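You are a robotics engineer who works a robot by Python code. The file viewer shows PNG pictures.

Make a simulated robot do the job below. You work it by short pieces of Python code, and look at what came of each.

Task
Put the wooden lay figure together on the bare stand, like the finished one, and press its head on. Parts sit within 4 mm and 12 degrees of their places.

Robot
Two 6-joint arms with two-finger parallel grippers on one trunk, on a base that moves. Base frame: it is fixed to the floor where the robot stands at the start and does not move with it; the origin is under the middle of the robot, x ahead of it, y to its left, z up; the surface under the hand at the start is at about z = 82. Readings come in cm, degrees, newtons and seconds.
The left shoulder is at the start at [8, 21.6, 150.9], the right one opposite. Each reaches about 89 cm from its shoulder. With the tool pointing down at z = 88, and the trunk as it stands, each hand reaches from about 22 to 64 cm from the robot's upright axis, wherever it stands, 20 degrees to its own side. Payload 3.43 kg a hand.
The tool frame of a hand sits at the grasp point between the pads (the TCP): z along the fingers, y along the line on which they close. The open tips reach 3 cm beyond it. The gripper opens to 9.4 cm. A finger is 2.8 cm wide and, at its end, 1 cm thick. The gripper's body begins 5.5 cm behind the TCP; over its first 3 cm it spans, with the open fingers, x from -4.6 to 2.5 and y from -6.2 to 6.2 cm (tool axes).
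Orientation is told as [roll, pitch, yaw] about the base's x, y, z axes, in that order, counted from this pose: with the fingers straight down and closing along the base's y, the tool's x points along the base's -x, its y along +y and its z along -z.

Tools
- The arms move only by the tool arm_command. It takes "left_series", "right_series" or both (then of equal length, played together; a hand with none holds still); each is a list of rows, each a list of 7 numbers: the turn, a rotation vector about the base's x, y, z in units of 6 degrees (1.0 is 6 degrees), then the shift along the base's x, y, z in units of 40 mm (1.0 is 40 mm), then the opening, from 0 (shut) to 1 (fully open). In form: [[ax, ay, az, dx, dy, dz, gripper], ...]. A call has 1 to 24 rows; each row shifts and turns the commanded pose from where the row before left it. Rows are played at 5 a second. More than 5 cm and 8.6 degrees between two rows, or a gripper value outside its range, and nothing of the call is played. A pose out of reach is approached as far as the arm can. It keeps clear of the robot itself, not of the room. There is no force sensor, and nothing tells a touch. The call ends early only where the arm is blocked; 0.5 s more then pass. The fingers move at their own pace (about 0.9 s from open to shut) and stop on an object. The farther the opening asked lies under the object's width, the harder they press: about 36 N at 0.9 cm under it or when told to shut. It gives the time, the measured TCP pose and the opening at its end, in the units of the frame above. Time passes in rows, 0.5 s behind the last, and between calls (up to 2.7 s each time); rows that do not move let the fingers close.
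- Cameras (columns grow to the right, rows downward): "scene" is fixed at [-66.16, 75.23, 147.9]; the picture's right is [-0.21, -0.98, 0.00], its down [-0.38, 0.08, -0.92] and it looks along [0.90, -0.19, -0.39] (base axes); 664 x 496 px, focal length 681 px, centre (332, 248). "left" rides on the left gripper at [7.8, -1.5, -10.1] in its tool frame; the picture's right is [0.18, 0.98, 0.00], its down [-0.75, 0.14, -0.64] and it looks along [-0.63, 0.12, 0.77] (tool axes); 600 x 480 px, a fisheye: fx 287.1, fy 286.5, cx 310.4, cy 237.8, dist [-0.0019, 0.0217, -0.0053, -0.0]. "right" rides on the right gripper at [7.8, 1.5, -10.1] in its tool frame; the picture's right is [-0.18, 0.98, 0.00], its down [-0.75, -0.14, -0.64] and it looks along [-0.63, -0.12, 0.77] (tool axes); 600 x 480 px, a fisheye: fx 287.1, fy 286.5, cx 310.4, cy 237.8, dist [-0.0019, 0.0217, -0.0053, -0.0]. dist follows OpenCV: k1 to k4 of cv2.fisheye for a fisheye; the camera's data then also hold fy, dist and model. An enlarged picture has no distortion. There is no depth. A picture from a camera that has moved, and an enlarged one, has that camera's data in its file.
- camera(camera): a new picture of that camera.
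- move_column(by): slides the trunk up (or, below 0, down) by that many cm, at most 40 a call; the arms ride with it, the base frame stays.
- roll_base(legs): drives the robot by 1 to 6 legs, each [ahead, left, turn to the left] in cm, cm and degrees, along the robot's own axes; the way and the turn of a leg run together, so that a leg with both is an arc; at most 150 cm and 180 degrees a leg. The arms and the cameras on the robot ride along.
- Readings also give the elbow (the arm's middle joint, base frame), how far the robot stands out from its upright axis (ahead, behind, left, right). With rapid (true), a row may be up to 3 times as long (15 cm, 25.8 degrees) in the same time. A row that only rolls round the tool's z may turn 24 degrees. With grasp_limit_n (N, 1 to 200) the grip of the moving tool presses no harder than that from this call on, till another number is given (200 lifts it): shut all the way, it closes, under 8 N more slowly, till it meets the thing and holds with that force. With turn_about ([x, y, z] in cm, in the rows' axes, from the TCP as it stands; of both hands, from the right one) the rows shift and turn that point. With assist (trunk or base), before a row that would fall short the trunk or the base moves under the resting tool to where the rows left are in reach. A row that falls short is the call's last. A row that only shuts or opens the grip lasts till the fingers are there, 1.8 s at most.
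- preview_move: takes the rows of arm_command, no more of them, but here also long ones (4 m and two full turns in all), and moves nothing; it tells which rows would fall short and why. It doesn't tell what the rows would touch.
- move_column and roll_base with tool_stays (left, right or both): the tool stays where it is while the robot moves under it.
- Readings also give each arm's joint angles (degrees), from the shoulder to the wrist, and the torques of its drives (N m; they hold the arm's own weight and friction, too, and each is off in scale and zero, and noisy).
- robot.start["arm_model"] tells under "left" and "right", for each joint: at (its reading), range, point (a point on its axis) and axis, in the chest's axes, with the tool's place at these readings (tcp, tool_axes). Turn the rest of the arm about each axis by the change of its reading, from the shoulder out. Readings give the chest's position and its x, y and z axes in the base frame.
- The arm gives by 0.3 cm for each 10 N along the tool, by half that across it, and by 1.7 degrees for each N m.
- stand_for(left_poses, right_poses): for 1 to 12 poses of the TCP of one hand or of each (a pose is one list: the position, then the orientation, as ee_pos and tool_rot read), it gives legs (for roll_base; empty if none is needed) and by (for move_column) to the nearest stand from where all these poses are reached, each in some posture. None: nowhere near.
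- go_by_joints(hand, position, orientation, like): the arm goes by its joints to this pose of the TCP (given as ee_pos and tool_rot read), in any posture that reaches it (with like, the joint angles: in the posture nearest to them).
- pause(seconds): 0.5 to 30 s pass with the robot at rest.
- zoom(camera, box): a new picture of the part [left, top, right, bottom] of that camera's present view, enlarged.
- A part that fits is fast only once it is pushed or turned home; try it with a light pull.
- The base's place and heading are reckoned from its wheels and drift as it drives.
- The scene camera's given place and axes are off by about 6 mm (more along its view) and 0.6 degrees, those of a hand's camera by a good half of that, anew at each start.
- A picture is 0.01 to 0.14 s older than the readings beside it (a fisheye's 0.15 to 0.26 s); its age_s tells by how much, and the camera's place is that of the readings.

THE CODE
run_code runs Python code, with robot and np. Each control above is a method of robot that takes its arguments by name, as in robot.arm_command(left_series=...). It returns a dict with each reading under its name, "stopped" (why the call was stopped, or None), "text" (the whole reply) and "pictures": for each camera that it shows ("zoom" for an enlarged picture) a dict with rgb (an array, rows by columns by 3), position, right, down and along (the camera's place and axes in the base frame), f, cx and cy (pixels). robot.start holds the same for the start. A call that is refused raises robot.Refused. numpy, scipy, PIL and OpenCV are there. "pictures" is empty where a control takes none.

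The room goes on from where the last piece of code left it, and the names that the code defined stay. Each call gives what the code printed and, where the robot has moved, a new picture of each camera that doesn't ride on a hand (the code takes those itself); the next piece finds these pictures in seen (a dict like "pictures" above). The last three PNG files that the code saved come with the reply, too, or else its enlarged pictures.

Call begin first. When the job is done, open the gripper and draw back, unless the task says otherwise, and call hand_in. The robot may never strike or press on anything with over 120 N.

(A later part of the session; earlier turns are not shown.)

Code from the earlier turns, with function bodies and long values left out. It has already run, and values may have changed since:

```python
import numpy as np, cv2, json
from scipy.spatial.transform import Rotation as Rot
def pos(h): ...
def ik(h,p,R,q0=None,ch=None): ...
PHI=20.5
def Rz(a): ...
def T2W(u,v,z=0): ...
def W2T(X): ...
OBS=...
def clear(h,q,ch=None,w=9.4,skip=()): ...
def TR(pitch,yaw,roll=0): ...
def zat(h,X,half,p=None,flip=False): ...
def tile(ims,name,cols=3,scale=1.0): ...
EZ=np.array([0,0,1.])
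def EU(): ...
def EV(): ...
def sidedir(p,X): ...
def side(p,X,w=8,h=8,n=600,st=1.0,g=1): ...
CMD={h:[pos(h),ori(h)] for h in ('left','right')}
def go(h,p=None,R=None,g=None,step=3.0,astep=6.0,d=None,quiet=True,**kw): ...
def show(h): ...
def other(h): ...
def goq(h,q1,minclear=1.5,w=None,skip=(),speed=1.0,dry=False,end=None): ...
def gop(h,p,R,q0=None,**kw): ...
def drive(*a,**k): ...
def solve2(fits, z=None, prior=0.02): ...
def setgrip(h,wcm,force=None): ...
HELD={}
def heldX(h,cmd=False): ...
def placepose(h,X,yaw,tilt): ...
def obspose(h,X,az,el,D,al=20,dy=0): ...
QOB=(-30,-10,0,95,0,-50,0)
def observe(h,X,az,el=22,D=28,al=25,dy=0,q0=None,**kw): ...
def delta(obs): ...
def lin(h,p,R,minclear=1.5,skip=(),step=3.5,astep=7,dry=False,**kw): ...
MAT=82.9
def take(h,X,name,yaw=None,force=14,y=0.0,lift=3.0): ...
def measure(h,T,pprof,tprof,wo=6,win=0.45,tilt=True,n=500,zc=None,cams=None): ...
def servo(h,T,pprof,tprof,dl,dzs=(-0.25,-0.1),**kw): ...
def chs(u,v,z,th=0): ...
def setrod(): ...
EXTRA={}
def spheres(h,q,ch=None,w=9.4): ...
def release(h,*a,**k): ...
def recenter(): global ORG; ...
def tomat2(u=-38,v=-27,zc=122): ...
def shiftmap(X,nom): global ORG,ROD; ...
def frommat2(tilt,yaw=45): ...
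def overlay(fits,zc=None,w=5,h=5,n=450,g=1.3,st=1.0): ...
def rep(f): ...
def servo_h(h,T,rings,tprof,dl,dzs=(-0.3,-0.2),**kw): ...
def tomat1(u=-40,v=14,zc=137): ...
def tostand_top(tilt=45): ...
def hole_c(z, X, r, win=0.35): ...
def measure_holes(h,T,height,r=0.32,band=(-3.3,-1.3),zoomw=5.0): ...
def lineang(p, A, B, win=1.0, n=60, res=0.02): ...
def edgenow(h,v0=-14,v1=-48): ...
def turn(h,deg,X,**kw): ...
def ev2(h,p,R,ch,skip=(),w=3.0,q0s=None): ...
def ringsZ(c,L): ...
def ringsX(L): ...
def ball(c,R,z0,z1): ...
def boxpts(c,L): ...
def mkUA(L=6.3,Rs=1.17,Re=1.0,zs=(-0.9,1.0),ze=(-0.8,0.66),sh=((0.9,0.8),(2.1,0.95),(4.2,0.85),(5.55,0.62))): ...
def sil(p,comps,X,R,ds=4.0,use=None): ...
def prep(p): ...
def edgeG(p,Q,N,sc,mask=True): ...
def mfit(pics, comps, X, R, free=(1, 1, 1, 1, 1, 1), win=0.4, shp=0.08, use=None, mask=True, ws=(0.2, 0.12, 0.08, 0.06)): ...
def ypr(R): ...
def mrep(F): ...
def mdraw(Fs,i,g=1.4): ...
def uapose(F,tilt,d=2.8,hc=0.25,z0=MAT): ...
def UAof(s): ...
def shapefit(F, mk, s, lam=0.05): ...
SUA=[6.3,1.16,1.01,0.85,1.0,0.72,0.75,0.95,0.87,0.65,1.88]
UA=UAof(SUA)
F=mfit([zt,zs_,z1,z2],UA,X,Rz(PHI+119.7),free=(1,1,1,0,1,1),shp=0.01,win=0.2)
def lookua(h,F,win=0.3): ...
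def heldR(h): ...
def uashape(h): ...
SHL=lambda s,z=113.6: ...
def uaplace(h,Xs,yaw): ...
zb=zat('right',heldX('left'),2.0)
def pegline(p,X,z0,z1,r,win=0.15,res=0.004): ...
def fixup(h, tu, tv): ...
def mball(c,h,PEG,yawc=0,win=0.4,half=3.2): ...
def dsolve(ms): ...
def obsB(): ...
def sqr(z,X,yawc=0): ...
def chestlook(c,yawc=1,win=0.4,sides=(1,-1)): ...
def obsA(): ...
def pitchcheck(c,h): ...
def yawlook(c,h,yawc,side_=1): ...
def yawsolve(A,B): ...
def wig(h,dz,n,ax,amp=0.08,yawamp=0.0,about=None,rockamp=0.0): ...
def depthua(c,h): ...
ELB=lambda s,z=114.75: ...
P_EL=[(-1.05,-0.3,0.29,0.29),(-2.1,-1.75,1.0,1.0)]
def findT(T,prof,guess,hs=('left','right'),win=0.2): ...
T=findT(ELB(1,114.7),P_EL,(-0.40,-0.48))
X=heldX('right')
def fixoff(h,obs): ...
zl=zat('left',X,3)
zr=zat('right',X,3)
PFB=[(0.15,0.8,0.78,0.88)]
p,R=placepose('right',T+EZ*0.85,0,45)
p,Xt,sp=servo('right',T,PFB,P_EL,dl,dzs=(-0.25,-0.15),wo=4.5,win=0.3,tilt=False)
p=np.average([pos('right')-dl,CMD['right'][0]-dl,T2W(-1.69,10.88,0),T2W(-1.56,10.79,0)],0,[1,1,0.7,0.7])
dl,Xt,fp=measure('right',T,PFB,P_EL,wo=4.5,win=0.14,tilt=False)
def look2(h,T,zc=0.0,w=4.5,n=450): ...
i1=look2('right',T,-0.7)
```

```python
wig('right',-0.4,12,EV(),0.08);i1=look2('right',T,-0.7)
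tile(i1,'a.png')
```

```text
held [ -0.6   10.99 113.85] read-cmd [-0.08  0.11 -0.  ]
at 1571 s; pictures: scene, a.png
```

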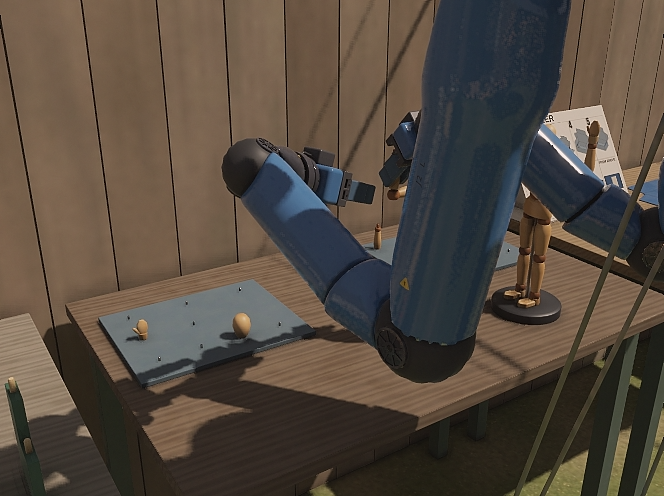

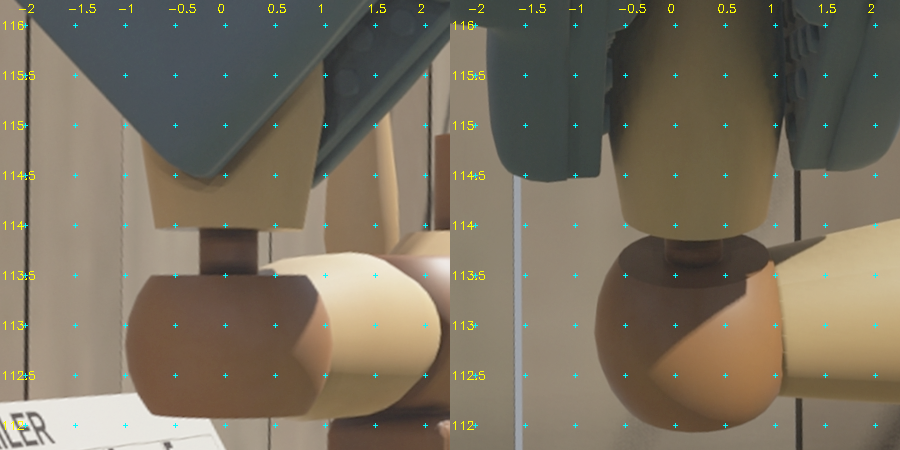

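```python
wig('right',-0.43,12,EV(),0.06);i1=look2('right',T,-0.7)
release('right',4.5,back=4.0,up=1.0);HELD['right']=None
EXTRA['faL']=((0,10.95,114),(0,10.95,119.3),0.95);setrod()
X=T+EZ*1.7
i2=[side(zat(c,X,5.2),X,9,9,450,g=1.5) for c in ('left','right')]
tile(i1+i2,'a.png',cols=2)
```

```text
held [ -0.6   10.99 113.41] read-cmd [-0.08  0.11 -0.01]
at 1579 s; pictures: scene, a.png
```

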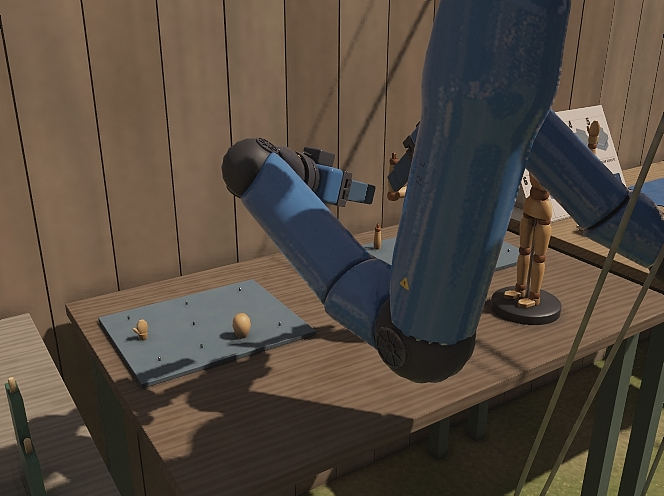

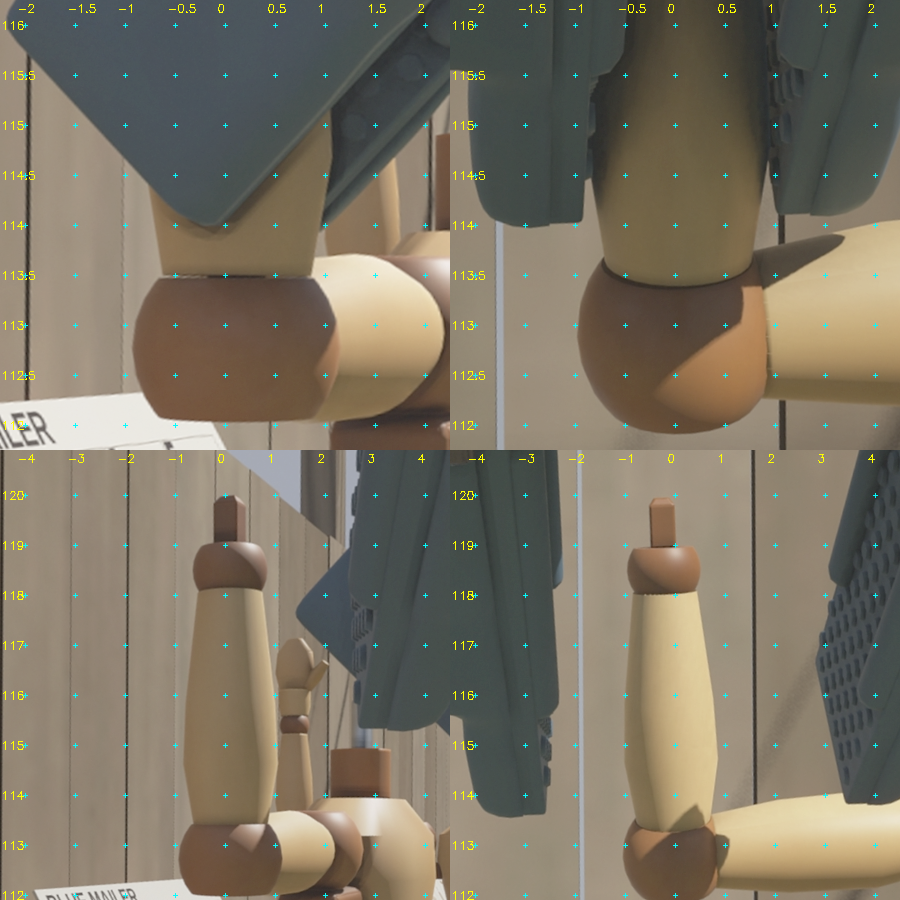

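```python
lin('right',T2W(-14,7,113),TR(47,5));lin('right',T2W(-19,3,107),TR(45,22))
lin('left',T2W(-8,30,110),TR(45,-45));lin('left',T2W(-14,27,106),TR(30,-30))
tomat2(-37,-25,122)
Xu=T2W(35.35,-32.5,MAT+0.95)
R=TR(45,-5);lin('right',Xu+EZ*2-R[:,2]*7,R);za=zat('right',Xu,6)
R=TR(45,45);lin('right',Xu+EZ*2-R[:,2]*7,R);zb=zat('right',Xu,6)
F=mfit([za,zb],UA,T2W(35.7,-29.4,83.85),Rz(PHI-96),free=(1,1,1,0,1,1),shp=0.02,win=0.8);print(mrep(F))
tile([mdraw(F,0),mdraw(F,1)],'a.png')
```

```text
drive [[-7.9, 0.0, 0.0]] (17.8, 'table/finger')
base at [-62.98  15.5  150.41] 20.731062212488034
drive [[0.4, -40.4, 0.0]] (16.1, 'figh1/body')
base at [-61.88 -25.86 150.42] 20.437355335360973
drive [[24.8, 0.6, 0.0]] (14.1, 'figh2/body')
base at [-36.48 -24.92 150.38] 20.615055633711926
chest z 122.29
Traceback (most recent call last):
  File "code202", line 6, in <module>
    R=TR(45,45);lin('right',Xu+EZ*2-R[:,2]*7,R);zb=zat('right',Xu,6)
                ~~~^^^^^^^^^^^^^^^^^^^^^^^^^^^^
  File "code65", line 14, in lin
    if c[0]<minclear: raise RuntimeError('too close %s'%(c,))
                      ^^^^^^^^^^^^^^^^^^^^^^^^^^^^^^^^^^^^^^^
RuntimeError: too close (1.4, 'table/upper')
at 1619 s; pictures: scene, 2640_zoom.png
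```

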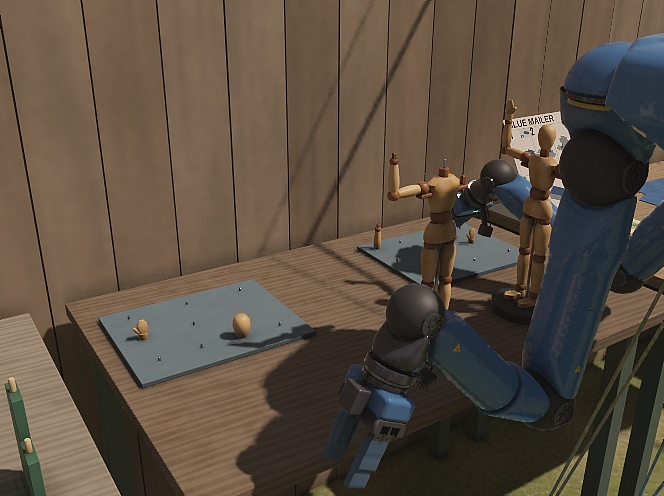

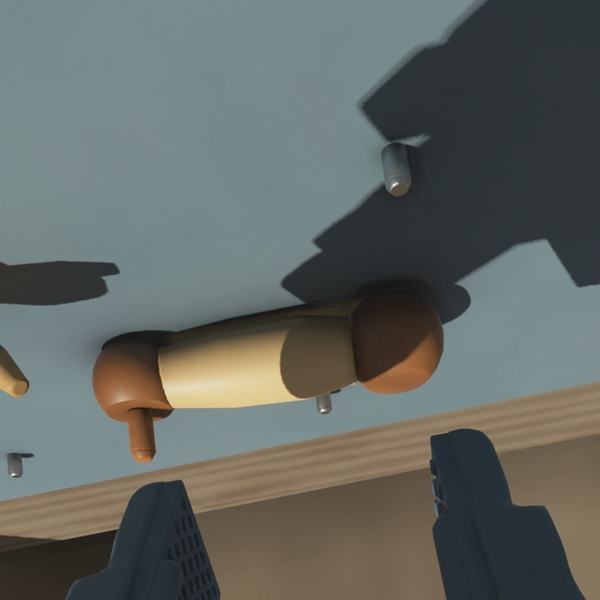

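```python
F=dict(X=T2W(35.7,-29.4,83.85),R=Rz(PHI-96))
F=mfit([za],UA,F['X'],F['R'],free=(1,1,0,0,0,1),shp=0.02,win=0.8);print(mrep(F))
p,R=uapose(F,14,d=3.7)
R1=TR(35,45);print(lin('right',Xu+EZ*3-R1[:,2]*6,R1,dry=True))
lin('right',Xu+EZ*3-R1[:,2]*6,R1,minclear=1.0);zb=zat('right',Xu,6)
print(lin('right',p+EZ*4,R,dry=True));lin('right',p+EZ*4,R);zc_=zat('right',Xu,5)
F=mfit([za,zb,zc_],UA,F['X'],F['R'],free=(1,1,1,0,1,1),shp=0.03,win=0.6);print(mrep(F))
tile([mdraw(F,i) for i in range(3)],'a.png');show('right')
```

```text
X [ 36.15 -30.47  83.85] yaw/rise/roll [-98.44   0.     0.  ] good [0.89] sh [[0.0, 0.03]]
((1.8, 'hand2/finger'), array([ -3.41,  35.92,   0.  ,  85.53,  22.38, -93.49, -34.47]))
((2.7, 'ua2p/finger'), array([  -7.17,   56.97,    0.  ,   48.02,   13.71, -100.82,  -71.19]))
X [ 35.73 -30.39  83.92] yaw/rise/roll [-96.79  -0.38   0.01] good [0.58, 0.62, 0.89] sh [[0.05, 0.11], [0.1, -0.02], [-0.02, -0.12]]
right T [ 35.66 -33.51  90.5 ] rpy [-0.1, -13.9, 81.4] w 4.51 j [-7.2, 56.7, 0.0, 48.7, 13.7, -101.1, -70.9]
at 1624 s; pictures: scene, a.png
```

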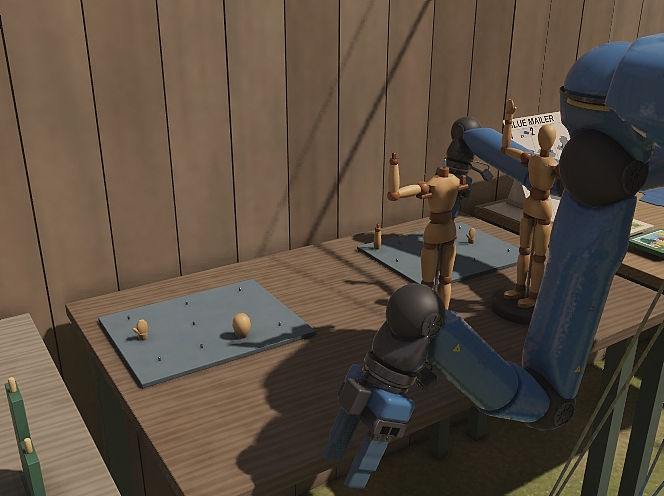

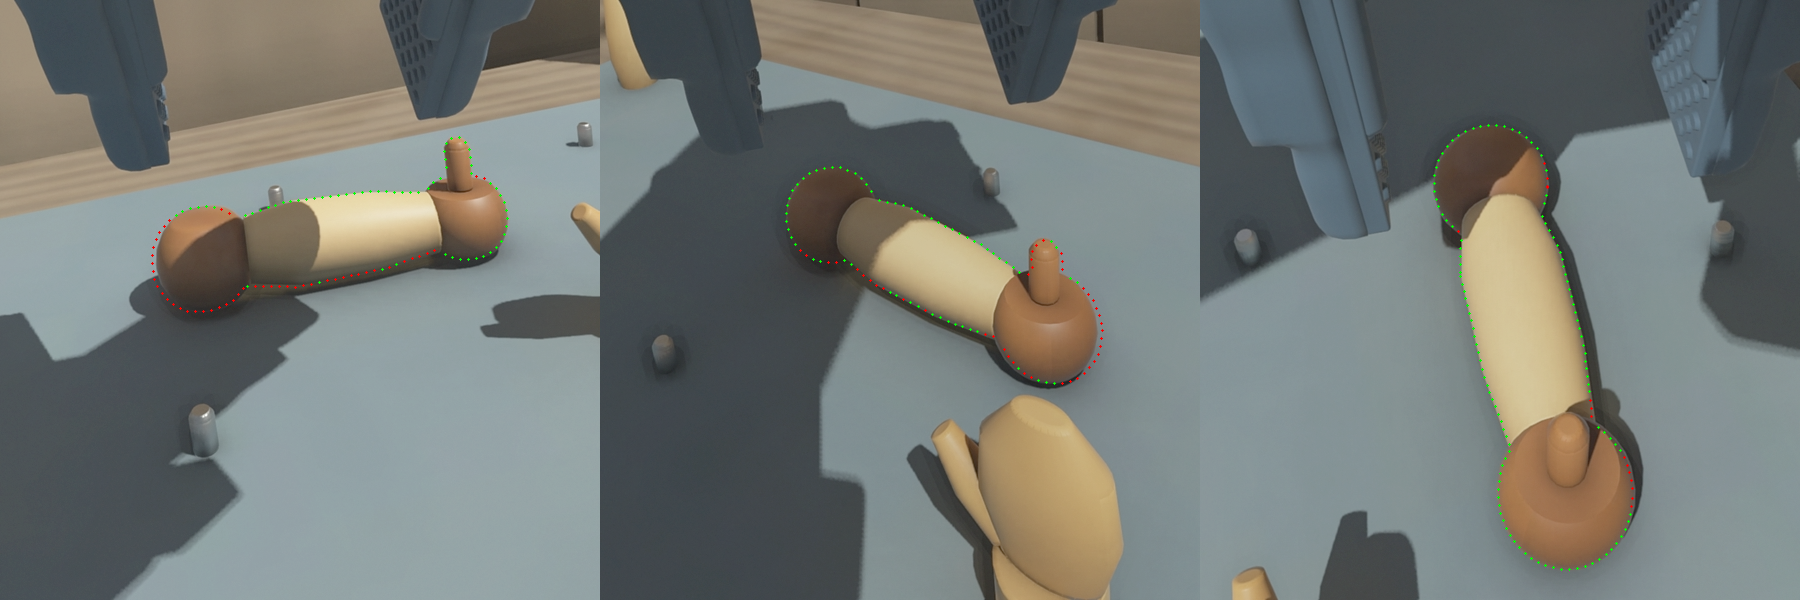

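```python
SUA[0]=6.25;UA=UAof(SUA)
shiftmap(F['X'],(35.7,-29.6))
setgrip('right',3.8)
p,R=uapose(F,12,d=3.85,hc=0.3);lin('right',p+EZ*1.2,R,skip=('ua2','ua2p','table'),step=1.0,blend=0)
zd=zat('right',Xu-EV()*0.8,4.5)
F=mfit([za,zb,zc_,zd],UA,F['X'],F['R'],free=(1,1,1,0,1,1),shp=0.03,win=0.4);print(mrep(F))
p,R=uapose(F,12,d=3.85,hc=0.3);go('right',p,R,step=0.4,blend=0)
for k in range(4):
    G,Xs,ys,f=lookua('right',F,win=0.4)
    if abs(ys[1])<0.09: break
    go('right',d=R[:,1]*ys[1]*0.6,blend=0)
print('z err',(pos('right')-p)[2])
tile([mdraw(G,0),overlay([f],None,4,4,600,g=1.5,st=0.5)],'a.png');show('right')
```

```text
map shifted [ 0.03 -0.79  0.  ]
X [ 35.65 -29.68  83.99] yaw/rise/roll [-96.64  -0.5    0.01] good [0.65, 0.62, 0.93, 0.93] sh [[0.08, 0.06], [0.12, -0.04], [-0.05, -0.1], [0.03, -0.0]]
X [ 35.65 -29.68  83.99] yaw/rise/roll [-96.84  -0.5    0.01] good [0.83] sh [[0.17, 0.06]] y of shoulder/grip/elbow [0.21 0.21 0.23] peg dc 0.08 tilt 3.5
X [ 35.65 -29.68  83.99] yaw/rise/roll [-96.17  -0.5    0.01] good [0.85] sh [[-0.08, -0.01]] y of shoulder/grip/elbow [-0.11 -0.14 -0.17] peg dc 0.00 tilt 3.5
X [ 35.65 -29.68  83.99] yaw/rise/roll [-96.17  -0.5    0.01] good [0.83] sh [[-0.08, -0.0]] y of shoulder/grip/elbow [-0.13 -0.15 -0.18] peg dc 0.00 tilt 3.5
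X [ 35.65 -29.68  83.99] yaw/rise/roll [-96.53  -0.5    0.01] good [0.84] sh [[0.06, 0.12]] y of shoulder/grip/elbow [-0.   -0.01 -0.02] peg dc 0.05 tilt 3.0
z err 0.004480830653719181
right T [ 35.27 -32.65  86.43] rpy [0.2, -11.9, 83.3] w 3.8 j [-7.8, 55.6, 0.0, 43.9, 11.6, -96.4, -73.8]
at 1631 s; pictures: scene, a.png
```

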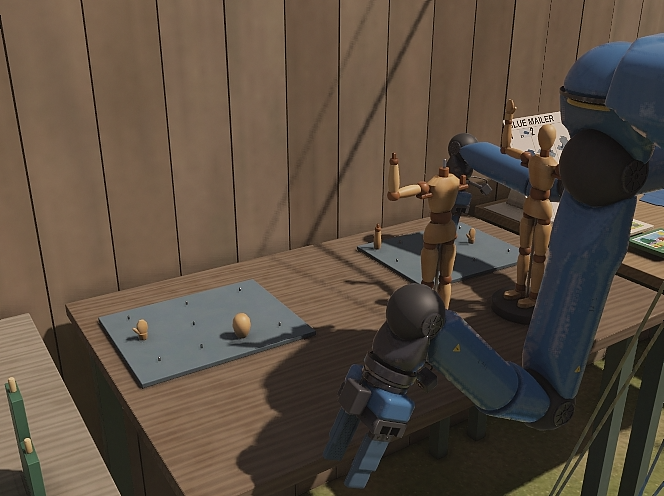

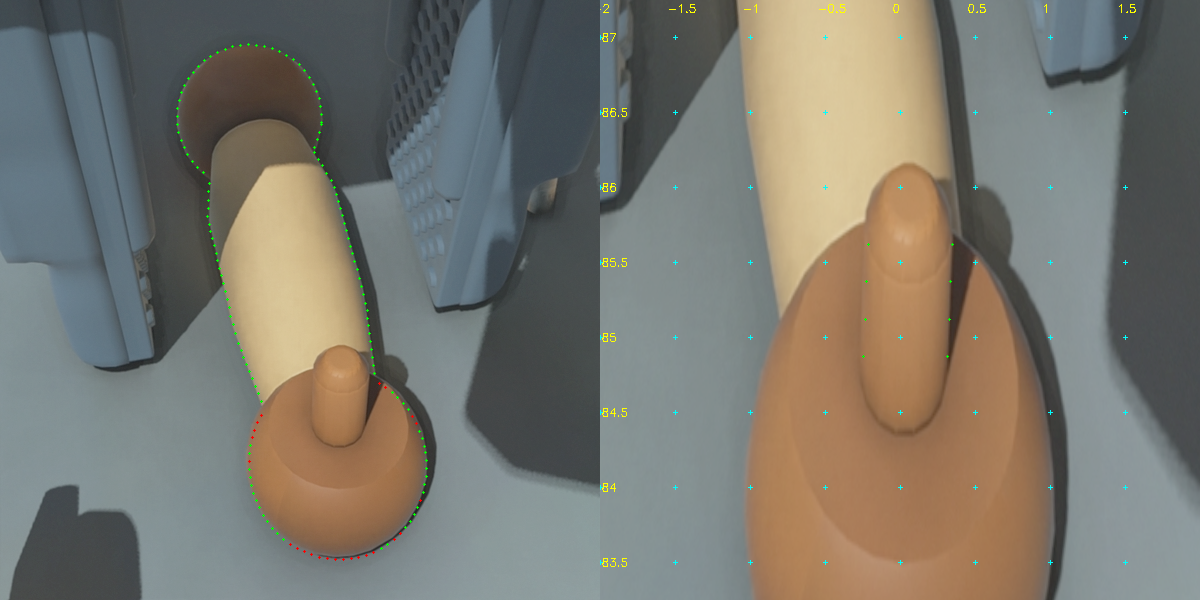

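```python
Xsh=F['X'].copy();Xsh[2]=83.88;Rsh=Rz(PHI-96.6)
take('right',Xsh,'ua2',yaw=-96.6,force=28,lift=6);OBS.pop('ua2p',None)
HELD['right']['Rm']=CMD['right'][1].T@Rsh;uashape('right')
G,Xs,ys,f=lookua('right',dict(X=heldX('right'),R=heldR('right')))
tile([mdraw(G,0),overlay([f],None,4,4,600,g=1.5,st=0.5)],'a.png')
lin('right',pos('right')+EZ*5-EU()*4,TR(20,50))
frommat2(15,60)
```

```text
width 1.76
width 1.76 off [-2.45  0.04  3.1 ]
X [ 35.74 -29.79  89.94] yaw/rise/roll [-96.53  -0.     0.  ] good [0.74] sh [[-0.01, 0.25]] y of shoulder/grip/elbow [-0.05 -0.06 -0.07] peg dc 0.02 tilt 2.0
chest z 150.4
drive [[-27.3, 0.1, 0.0]] (13.1, 'figh2/finger')
base at [-64.34 -23.85 150.44] 20.25428657172383
drive [[0.1, 29.4, 0.0]] (16.7, 'figarms/body')
base at [-64.02   5.66 150.4 ] 20.47557178831767
drive [[12.0, -0.5, 0.0]] (9.7, 'figh1/body')
base at [-52.75   5.5  150.44] 20.315973016559152
at 1662 s; pictures: scene, a.png
```

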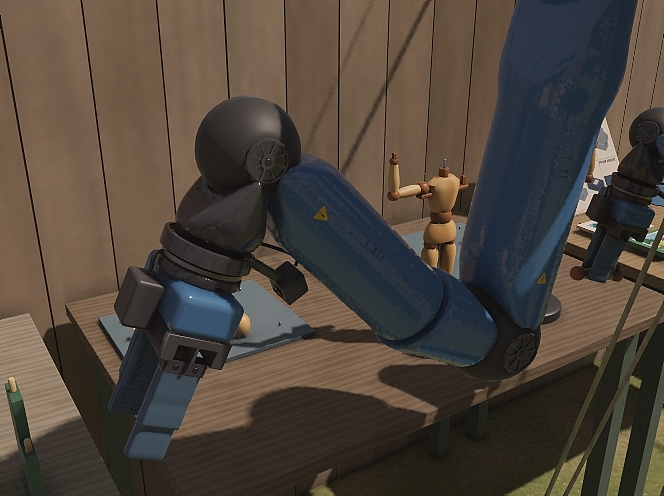

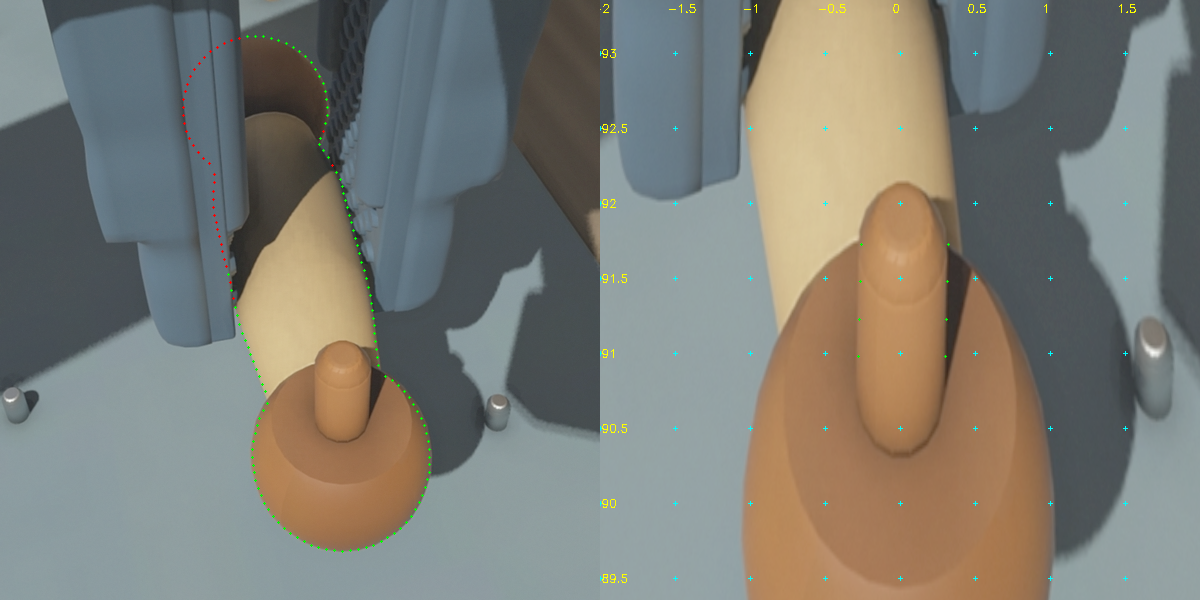

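```python
def armclear2(hA,qA,wA,hB,qB,wB,ch):
    A=spheres(hA,qA,ch,wA);B=spheres(hB,qB,ch,wB)
    D=np.linalg.norm(np.array([a[0] for a in A])[:,None]-np.array([b[0] for b in B])[None],axis=2)-np.array([a[1] for a in A])[:,None]-np.array([b[1] for b in B])[None]
    i,j=np.unravel_index(D.argmin(),D.shape);return (round(float(D.min()),1),A[i][2]+'/'+B[j][2])
PEG=SHL(-1,113.55)
for st in ((-69.5,-4,150.4),(-69.5,2,150.4),(-69.5,8,150.4)):
    ch=chs(*st);qs=[]
    for dz in (2.6,-0.6):
        p,R=uaplace('right',PEG+EZ*dz,-89);q,e=ik('right',p,R,(-4,50,0,56,10,-105,-83),ch);qs.append(q);print(st,dz,np.round(q),round(e,2),clear('right',q,ch,w=1.8,skip=('brk',)))
    for az,el,D,al in ((0,-12,26,30),(-8,-12,26,30),(-8,-20,25,30),(-45,-12,27,30),(-50,-12,27,30)):
        p,R=obspose('left',PEG,az,el,D,al);q,e=ik('left',p,R,(-45,-5,0,110,-50 if az>-25 else 30,-55,50 if az>-25 else -30),ch)
        print('   ',az,el,np.round(q),round(e,2),clear('left',q,ch),armclear2('left',q,9.4,'right',qs[1],1.8,ch))
```

```text
(-69.5, -4, 150.4) 2.6 [ -13.   54.    0.   54.   12. -106.  -75.] 0.0 (1.6, 'chestB/held')
(-69.5, -4, 150.4) -0.6 [ -13.   53.    0.   51.   12. -101.  -76.] 0.0 (-0.0, 'chestB/held')
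    0 -12 [-36.  -1.   0. 106. -48. -49.  49.] 0.0 (8.1, 'chestB/finger') (6.9, 'body/elbow')
    -8 -12 [-29.  -4.   0. 109. -33. -39.  33.] 0.0 (7.3, 'chestB/finger') (8.6, 'finger/finger')
    -8 -20 [-29.  -4.   0. 101. -50. -27.  51.] 0.0 (6.2, 'chestA/finger') (7.6, 'finger/finger')
    -45 -12 [  4.   5.   0.  99.  58. -58. -60.] 0.0 (1.8, 'uaL/finger') (10.7, 'finger/held')
    -50 -12 [  7.   8.   0.  94.  62. -64. -65.] 0.0 (0.7, 'uaL/finger') (10.7, 'finger/held')
(-69.5, 2, 150.4) 2.6 [  -7.   52.    0.   59.   13. -109.  -79.] 0.0 (1.6, 'chestB/held')
(-69.5, 2, 150.4) -0.6 [  -7.   50.    0.   56.   12. -105.  -80.] 0.0 (-0.0, 'chestB/held')
    0 -12 [-43.   5.   0.  99. -54. -53.  56.] 0.0 (8.1, 'chestB/finger') (5.1, 'body/elbow')
    -8 -12 [-37.   1.   0. 103. -43. -44.  43.] 0.0 (7.3, 'chestB/finger') (6.9, 'body/elbow')
    -8 -20 [-37.   2.   0.  95. -60. -34.  61.] 0.0 (6.2, 'chestA/finger') (7.6, 'finger/finger')
    -45 -12 [ -5.   5.   0.  99.  53. -51. -54.] 0.0 (1.8, 'uaL/finger') (10.7, 'finger/held')
    -50 -12 [ -2.   8.   0.  95.  58. -57. -60.] 0.0 (0.7, 'uaL/finger') (10.7, 'finger/held')
(-69.5, 8, 150.4) 2.6 [  -2.   51.    0.   61.   13. -111.  -85.] 0.0 (1.6, 'chestB/held')
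(-69.5, 8, 150.4) -0.6 [  -2.   49.    0.   58.   12. -107.  -86.] 0.0 (-0.0, 'chestB/held')
    0 -12 [-49.  12.   0.  90. -59. -57.  62.] 0.0 (8.1, 'chestB/finger') (3.1, 'fore/upper')
    -8 -12 [-44.   8.   0.  96. -50. -48.  51.] 0.0 (7.3, 'chestB/finger') (5.4, 'body/elbow')
    -8 -20 [-44.   8.   0.  88. -66. -39.  68.] 0.0 (6.2, 'chestA/finger') (7.6, 'body/elbow')
    -45 -12 [-13.   6.   0.  97.  46. -44. -47.] 0.0 (1.8, 'uaL/finger') (10.7, 'finger/held')
    -50 -12 [-10.   9.   0.  94.  53. -50. -55.] 0.0 (0.7, 'uaL/finger') (10.7, 'finger/held')
at 1662 s; pictures: none, as the robot has not moved
```

```python
drive(-68.5,2)
goq('left',[30,0,0,125,0,-100,0]); gop('left',T2W(-26,18,104),TR(45,-20),QOB)
p,R=uaplace('right',PEG+EZ*2.6-EU()*3.5-EV()*0.5,-89)
q1,e=ik('right',p,R,(-4,50,0,56,10,-105,-83));print(q1,e)
Rm_=TR(15,75)
for W in ((T2W(-25,-6,108),Rm_),(T2W(-12,-6,112),R),(p,R)):
    print(lin('right',*W,dry=True));lin('right',*W)
setgrip('left',9.4)
def obsA(): observe('left',PEG,0,-12,26,30,dy=-8,q0=(-43,5,0,99,-54,-53,56))
def obsB(): observe('left',PEG,-43,-12,29,30,q0=(-5,5,0,99,53,-51,-54))
obsB();zB=zat('left',PEG+EZ*1-EV()*1,7)
obsA();zA=zat('left',PEG+EZ*1-EV()*1,7)
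tile([side(zA,PEG+EZ*1,14,12,640,g=1.4),side(zB,PEG+EZ*1,14,12,640,g=1.4)],'a.png')
```

```text
drive [[-16.0, -3.7, 0.0]] (10.1, 'figh1/body')
base at [-69.14   1.95 150.48] 20.517151984311607
[  -7.13   43.52    0.     74.45   13.47 -115.    -77.66] 0.6950590048391507
((11.7, 'figh1/body'), array([ -13.72,    4.03,    0.  ,  117.13,   14.29, -113.19,  -54.7 ]))
Traceback (most recent call last):
  File "code207", line 7, in <module>
    print(lin('right',*W,dry=True));lin('right',*W)
          ~~~^^^^^^^^^^^^^^^^^^^^^
  File "code65", line 11, in lin
    if e>0.05: raise RuntimeError('unreachable at %.2f %s %.2f'%(s,q,e))
               ^^^^^^^^^^^^^^^^^^^^^^^^^^^^^^^^^^^^^^^^^^^^^^^^^^^^^^^^^
RuntimeError: unreachable at 0.33 [ -12.46   11.75    0.    109.83   14.32 -115.    -60.95] 0.17
at 1673 s; pictures: scene
```

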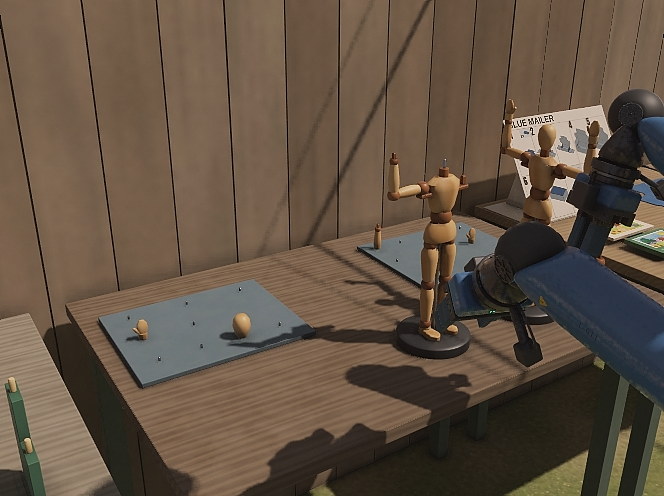

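```python
p,R=uaplace('right',PEG+EZ*3.0-EV()*0.7,-89)
lean=lambda a,R:Rot.from_rotvec(-np.radians(a)*EV()).as_matrix()@R
Ws=[(T2W(-20,-6,112),lean(22,R)),(T2W(-9,-8,119.5),lean(20,R)),(p-EU()*3,lean(8,R)),(p,R)]
for W in Ws:
    c,q=lin('right',*W,dry=True);print(c,q);lin('right',*W)
setgrip('left',9.4)
def obsA(): observe('left',PEG,0,-12,26,30,dy=-8,q0=(-43,5,0,99,-54,-53,56))
def obsB(): observe('left',PEG,-43,-12,29,30,q0=(-5,5,0,99,53,-51,-54))
obsB();zB=zat('left',PEG+EZ*1-EV()*1,7)
obsA();zA=zat('left',PEG+EZ*1-EV()*1,7)
tile([side(zA,PEG+EZ*1,14,12,640,g=1.4),side(zB,PEG+EZ*1,14,12,640,g=1.4)],'a.png')
```

```text
(9.7, 'figh1/cam') [ -15.62    5.09    0.    121.6     5.99 -102.62  -75.09]
(2.9, 'figh1/cam') [  -9.26   26.78    0.    105.56    9.3  -110.8   -78.83]
(2.4, 'brk/held') [  -7.33   40.39    0.     81.73   11.77 -112.49  -79.01]
(1.6, 'brk/held') [  -6.61   50.04    0.     63.25   12.81 -111.67  -79.41]
at 1689 s; pictures: scene, a.png
```

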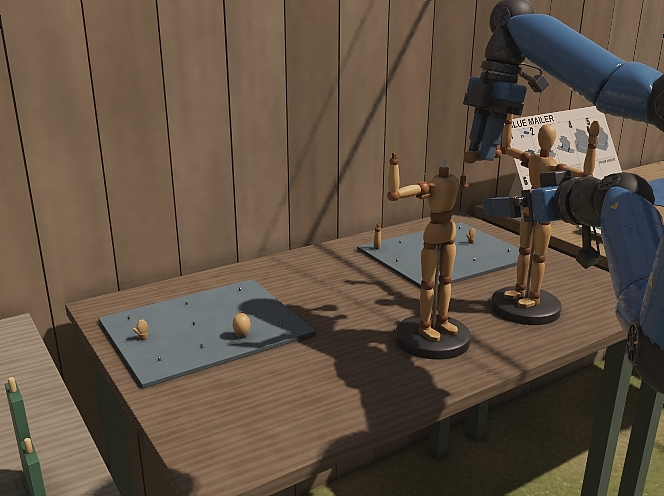

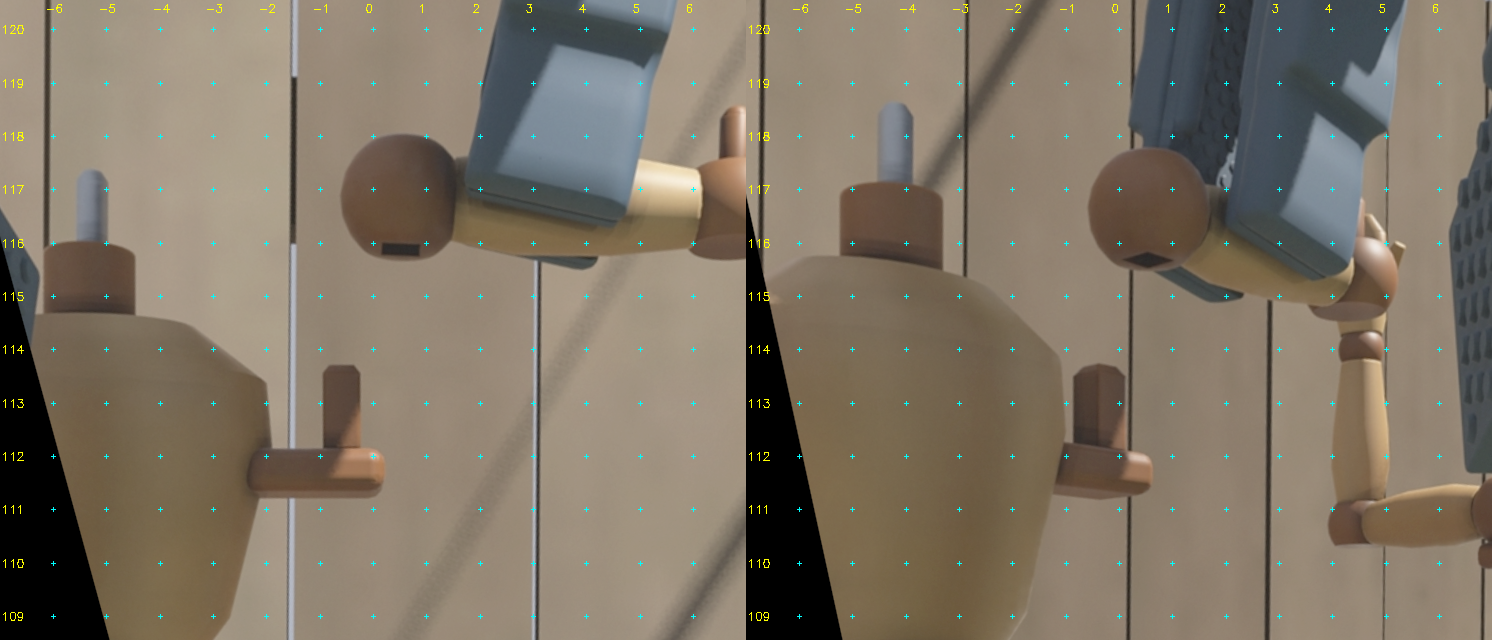

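```python
PEG=PEG+delta([(zA,PEG,-0.6),(zB,PEG,-0.38)]);PEG[2]=113.62;shiftmap(PEG,(-0.3,-4.55))
p,R=uaplace('right',PEG+EZ*2.3,-89);lin('right',p,R,minclear=0.3,step=1.0,blend=0)
def rollcheck(h):
    X=heldX(h);Rm=heldR(h);E=X+Rm[:,0]*6.25
    zw=zat(h,E+EZ*0.9,2.0);f=pegline(zw,E,0.8,1.55,0.29,win=0.35);print('roll dc %.2f w %.2f'%(f['dc'],f['w']),f['ts'],'e',Rz(-PHI)@f['e']);return f
f=rollcheck('right');im=pitchcheck('left','right')
def yawlook(c,h,yawc,side_=-1):
    X=heldX(h);Rm=heldR(h);z=zat(c,X+Rm[:,0]*3,5.0);out={}
    for k,use,x in (('sh',('sh',),0),('el',('el','peg'),6.25)):
        G=mfit([z],UA,X,Rm,free=(0,)*6,shp=1,win=0.5,use=use);Y=X+Rm[:,0]*x;e,d=sidedir(z,Y)
        sc=((Y-z['position'])@z['along'])/np.linalg.norm(X-z['position'])
        s=(z['right']*G['sh'][0][0]+z['down']*G['sh'][0][1])*sc
        out[k]=dict(X=Y,e=e,dc=s@e,dz=s[2],G=G,s=G['good'][0])
    out['im']=mdraw([out['sh']['G'],out['el']['G']],0)
    out.update(chestlook(c,yawc,sides=(side_,)));return out
def yawsolve(A,B,s=-1):
    P={k:W2T(solve2([A[k],B[k]],prior=0.003)) for k in ('sh','el',s,0)};print({k:v[:2] for k,v in P.items()},[round(c[k]['s'],2) for c in (A,B) for k in P])
    d=(P[s]-P[0])*s;a=(P['el']-P['sh'])*s;yc=np.degrees(np.arctan2(d[1],d[0]))-90;ya=np.degrees(np.arctan2(a[1],a[0]))-90
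    print('chest yaw %.2f (span %.2f) arm yaw %.2f (L %.2f) rise %.2f'%(yc,np.linalg.norm(d[:2]),ya,np.linalg.norm(a[:2]),np.degrees(np.mean([c['el']['dz']-c['sh']['dz'] for c in (A,B)])/6.3)));return yc,ya
yA=yawlook('left','right',1);mA=mball('left','right',PEG,yawc=1,win=0.4,half=2.4)
obsB();yB=yawlook('left','right',1);mB=mball('left','right',PEG,yawc=1,win=0.4,half=2.4)
yawsolve(yA,yB);dl=dsolve([mA,mB])
tile([yA['im'],yB['im'],overlay([f],None,3,3,600,g=1.5,st=0.5),side(mA['z'],PEG+EZ*0.5,2.4,2.4,600,g=2,st=0.5),side(mB['z'],PEG+EZ*0.5,2.4,2.4,600,g=2,st=0.5)],'a.png',cols=3)
```

```text
map shifted [-0.18  0.6   0.  ]
roll dc 0.06 w 0.58 [-0.3   0.56] e [ 0.98 -0.19  0.  ]
elbow rise deg -1.07 [0.83] [0.97] peg tilt [1.71 3.25]
az 1 ball -0.02 z 116.17 good [0.84] | peg -0.03 (s 0.38 dr 0.01) diff 0.01
az -44 ball 0.06 z 116.16 good [0.89] | peg -0.04 (s 0.29 dr 0.03) diff 0.10
{'sh': array([-0.41, -4.53]), 'el': array([ -0.33, -10.74]), -1: array([-0.28, -4.52]), 0: array([-0.37,  0.16])} [0.85, 0.96, 0.33, 0.21, 0.89, 0.68, 0.27, 0.17]
chest yaw 1.18 (span 4.68) arm yaw 0.70 (L 6.22) rise -1.02
delta uv [-0.14 -0.01]
at 1693 s; pictures: scene, a.png
```

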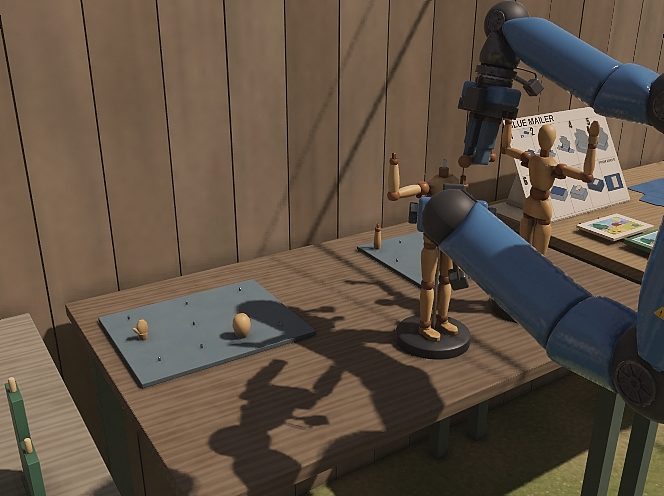

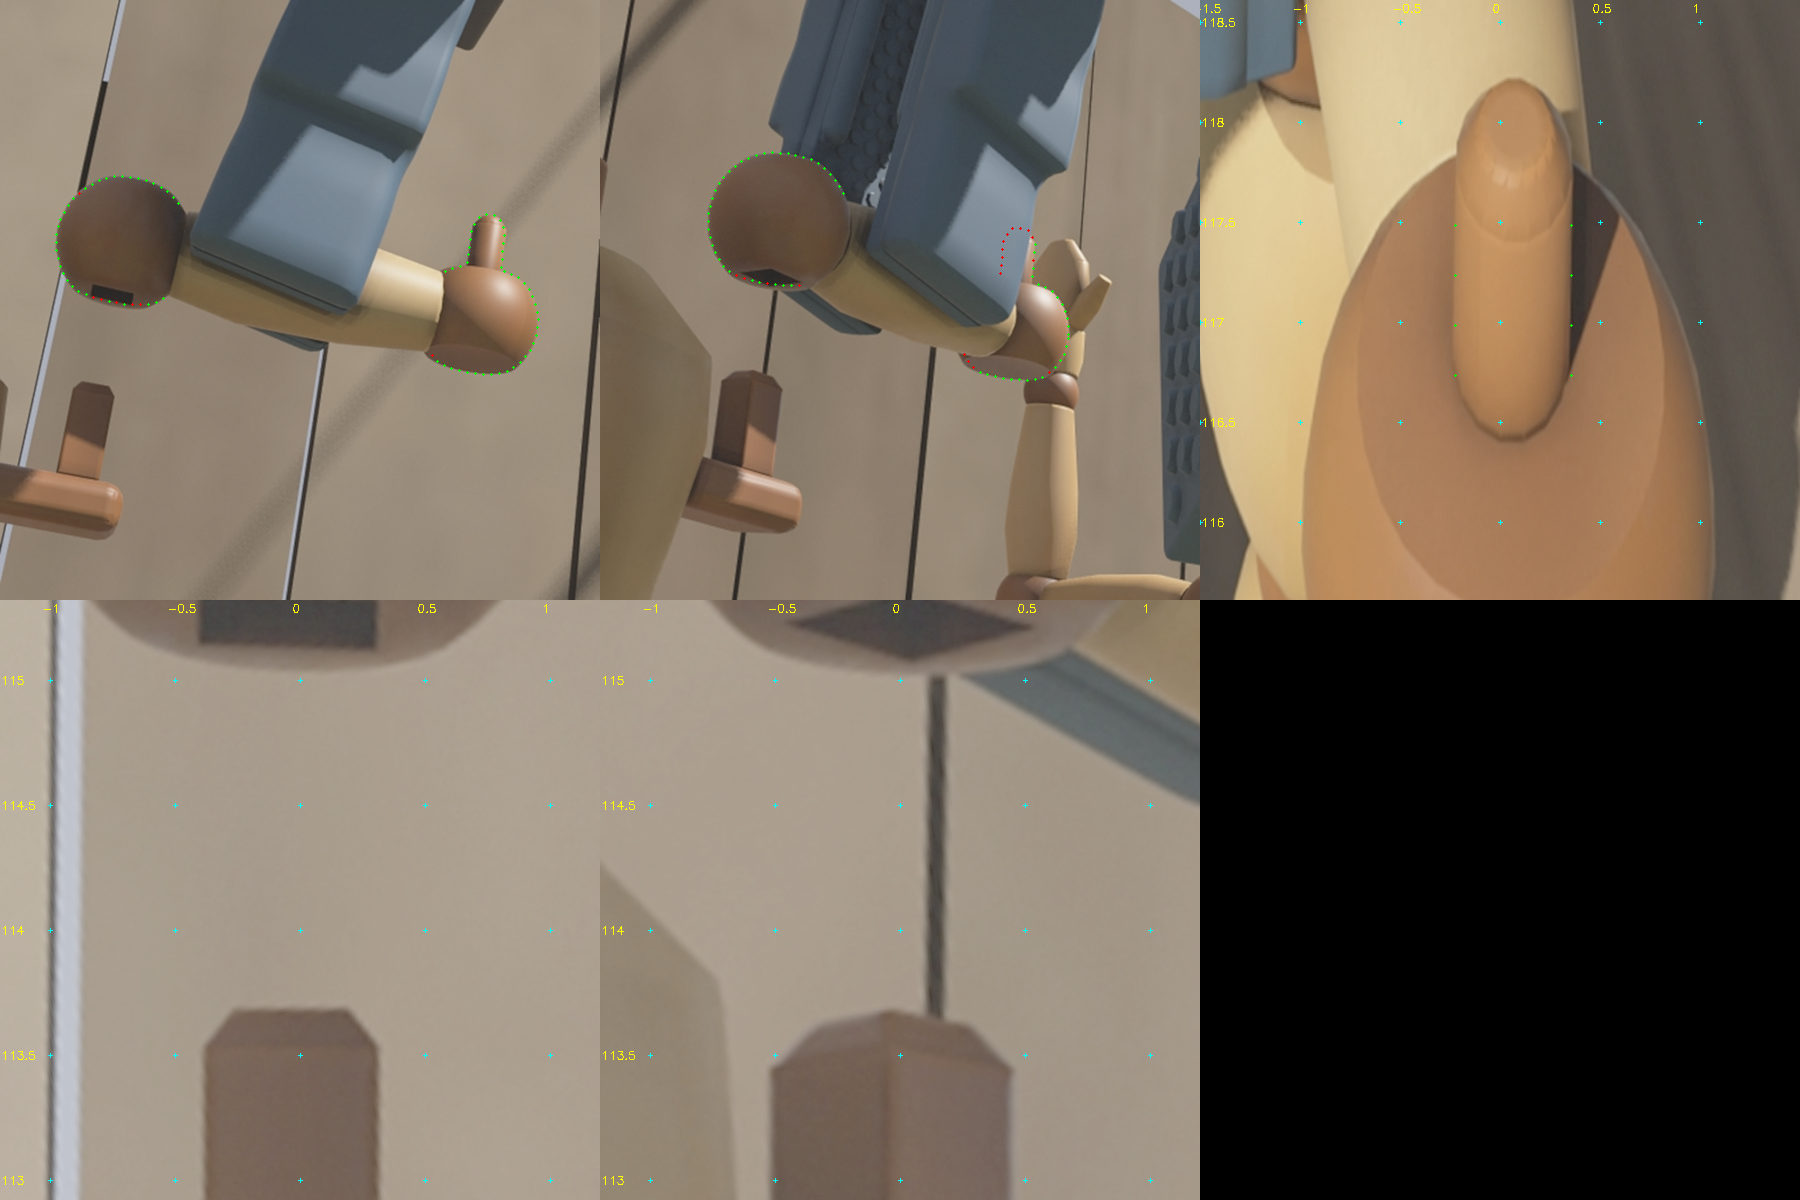

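```python
Xc=heldX('right',True);Q=Rz(0.4)@Rot.from_rotvec(np.radians(-1.6)*EU()).as_matrix()@Rot.from_rotvec(np.radians(-0.4)*EV()).as_matrix()
HELD['right']['Rm']=CMD['right'][1].T@Q.T@Rz(0.4)@heldR('right')
pm=0.5*(pos('right')+CMD['right'][0]);print('read-cmd',Rz(-PHI)@(pos('right')-CMD['right'][0]))
go('right',Xc+Q@(pm-Xc)-dl-EZ*1.0,Q@CMD['right'][1],step=0.3,blend=0)
mB=mball('left','right',PEG,yawc=1,win=0.4,half=2.6)
obsA();mA=mball('left','right',PEG,yawc=1,win=0.4,half=2.6);im=pitchcheck('left','right');f=rollcheck('right')
dl=dsolve([mA,mB]);print('read-cmd',Rz(-PHI)@(pos('right')-CMD['right'][0]))
tile([mA['im'],mB['im'],im],'a.png')
```

```text
read-cmd [ 0.18 -0.    0.02]
az -43 ball -0.09 z 115.08 good [0.9] | peg -0.04 (s 0.30 dr 0.03) diff -0.05
az -0 ball 0.18 z 114.98 good [0.99] | peg 0.20 (s 0.39 dr 0.00) diff -0.02
elbow rise deg 0.42 [0.97] [0.8] peg tilt [1.02 2.27]
roll dc 0.21 w 0.55 [-3.4   0.25] e [ 0.98 -0.19  0.  ]
delta uv [0.05 0.02]
read-cmd [-0.12 -0.01 -0.05]
at 1698 s; pictures: scene, a.png
```

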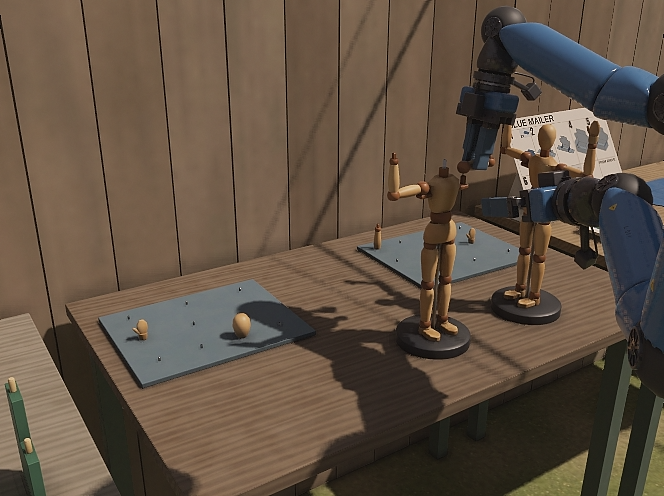

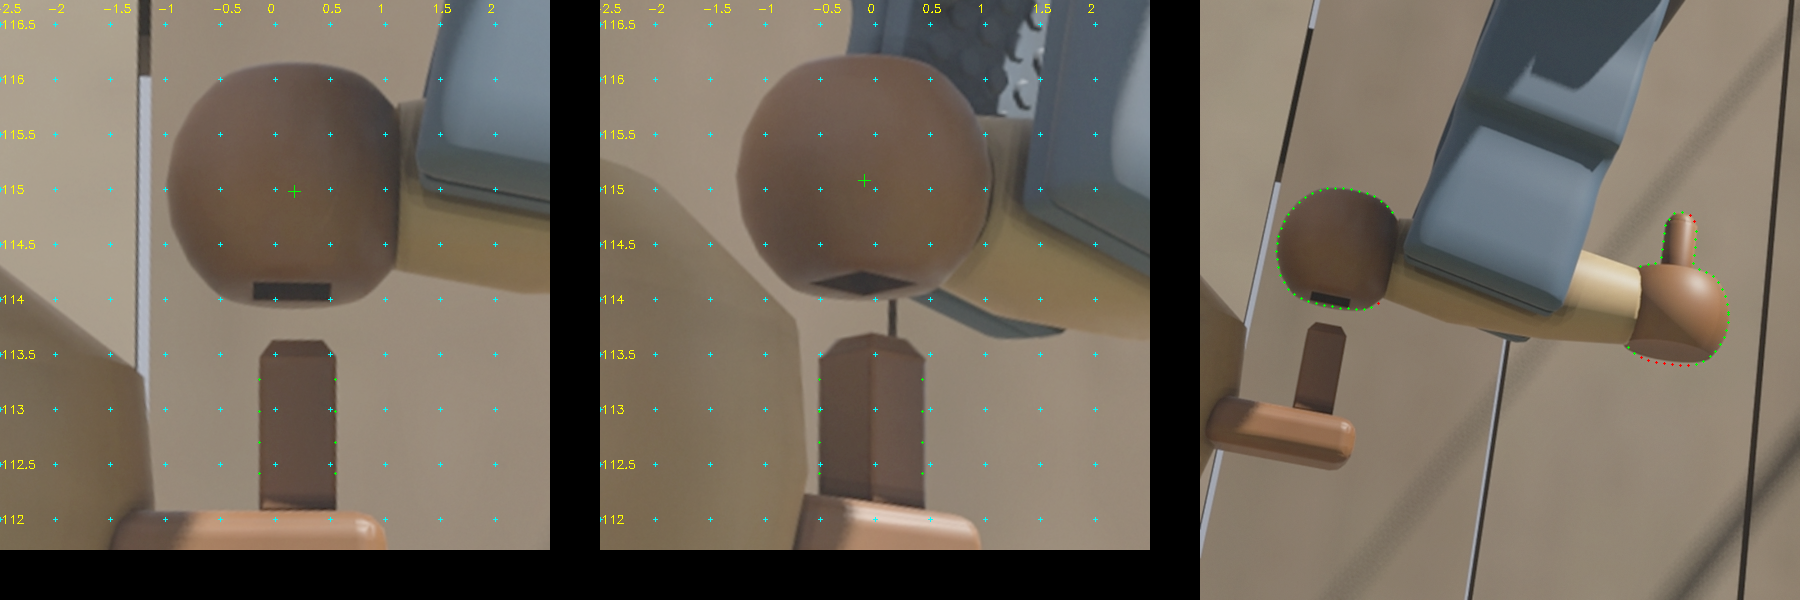

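```python
go('right',d=Rz(PHI)@np.array([-0.04,-0.045,-0.5]),step=0.15,blend=0);i1=depthua('left','right')
wig('right',-0.55,12,EV(),0.07,yawamp=0.7);i2=depthua('left','right');im=pitchcheck('left','right')
tile([i1,i2,im],'a.png')
```

```text
az -0 ball 0.19 z 114.53 good [0.85] | peg 0.18 (s 0.39 dr 0.00) diff 0.01
read-cmd [0.06 0.02 0.  ] rot [-0.05  0.1  -0.31]
az -0 ball 0.20 z 113.97 good [0.87] | peg 0.20 (s 0.28 dr 0.00) diff -0.00
read-cmd [-0.12 -0.05 -0.08] rot [0.05 0.2  0.01]
elbow rise deg 0.35 [0.97] [0.77] peg tilt [0.38 2.02]
at 1703 s; pictures: scene, a.png
```

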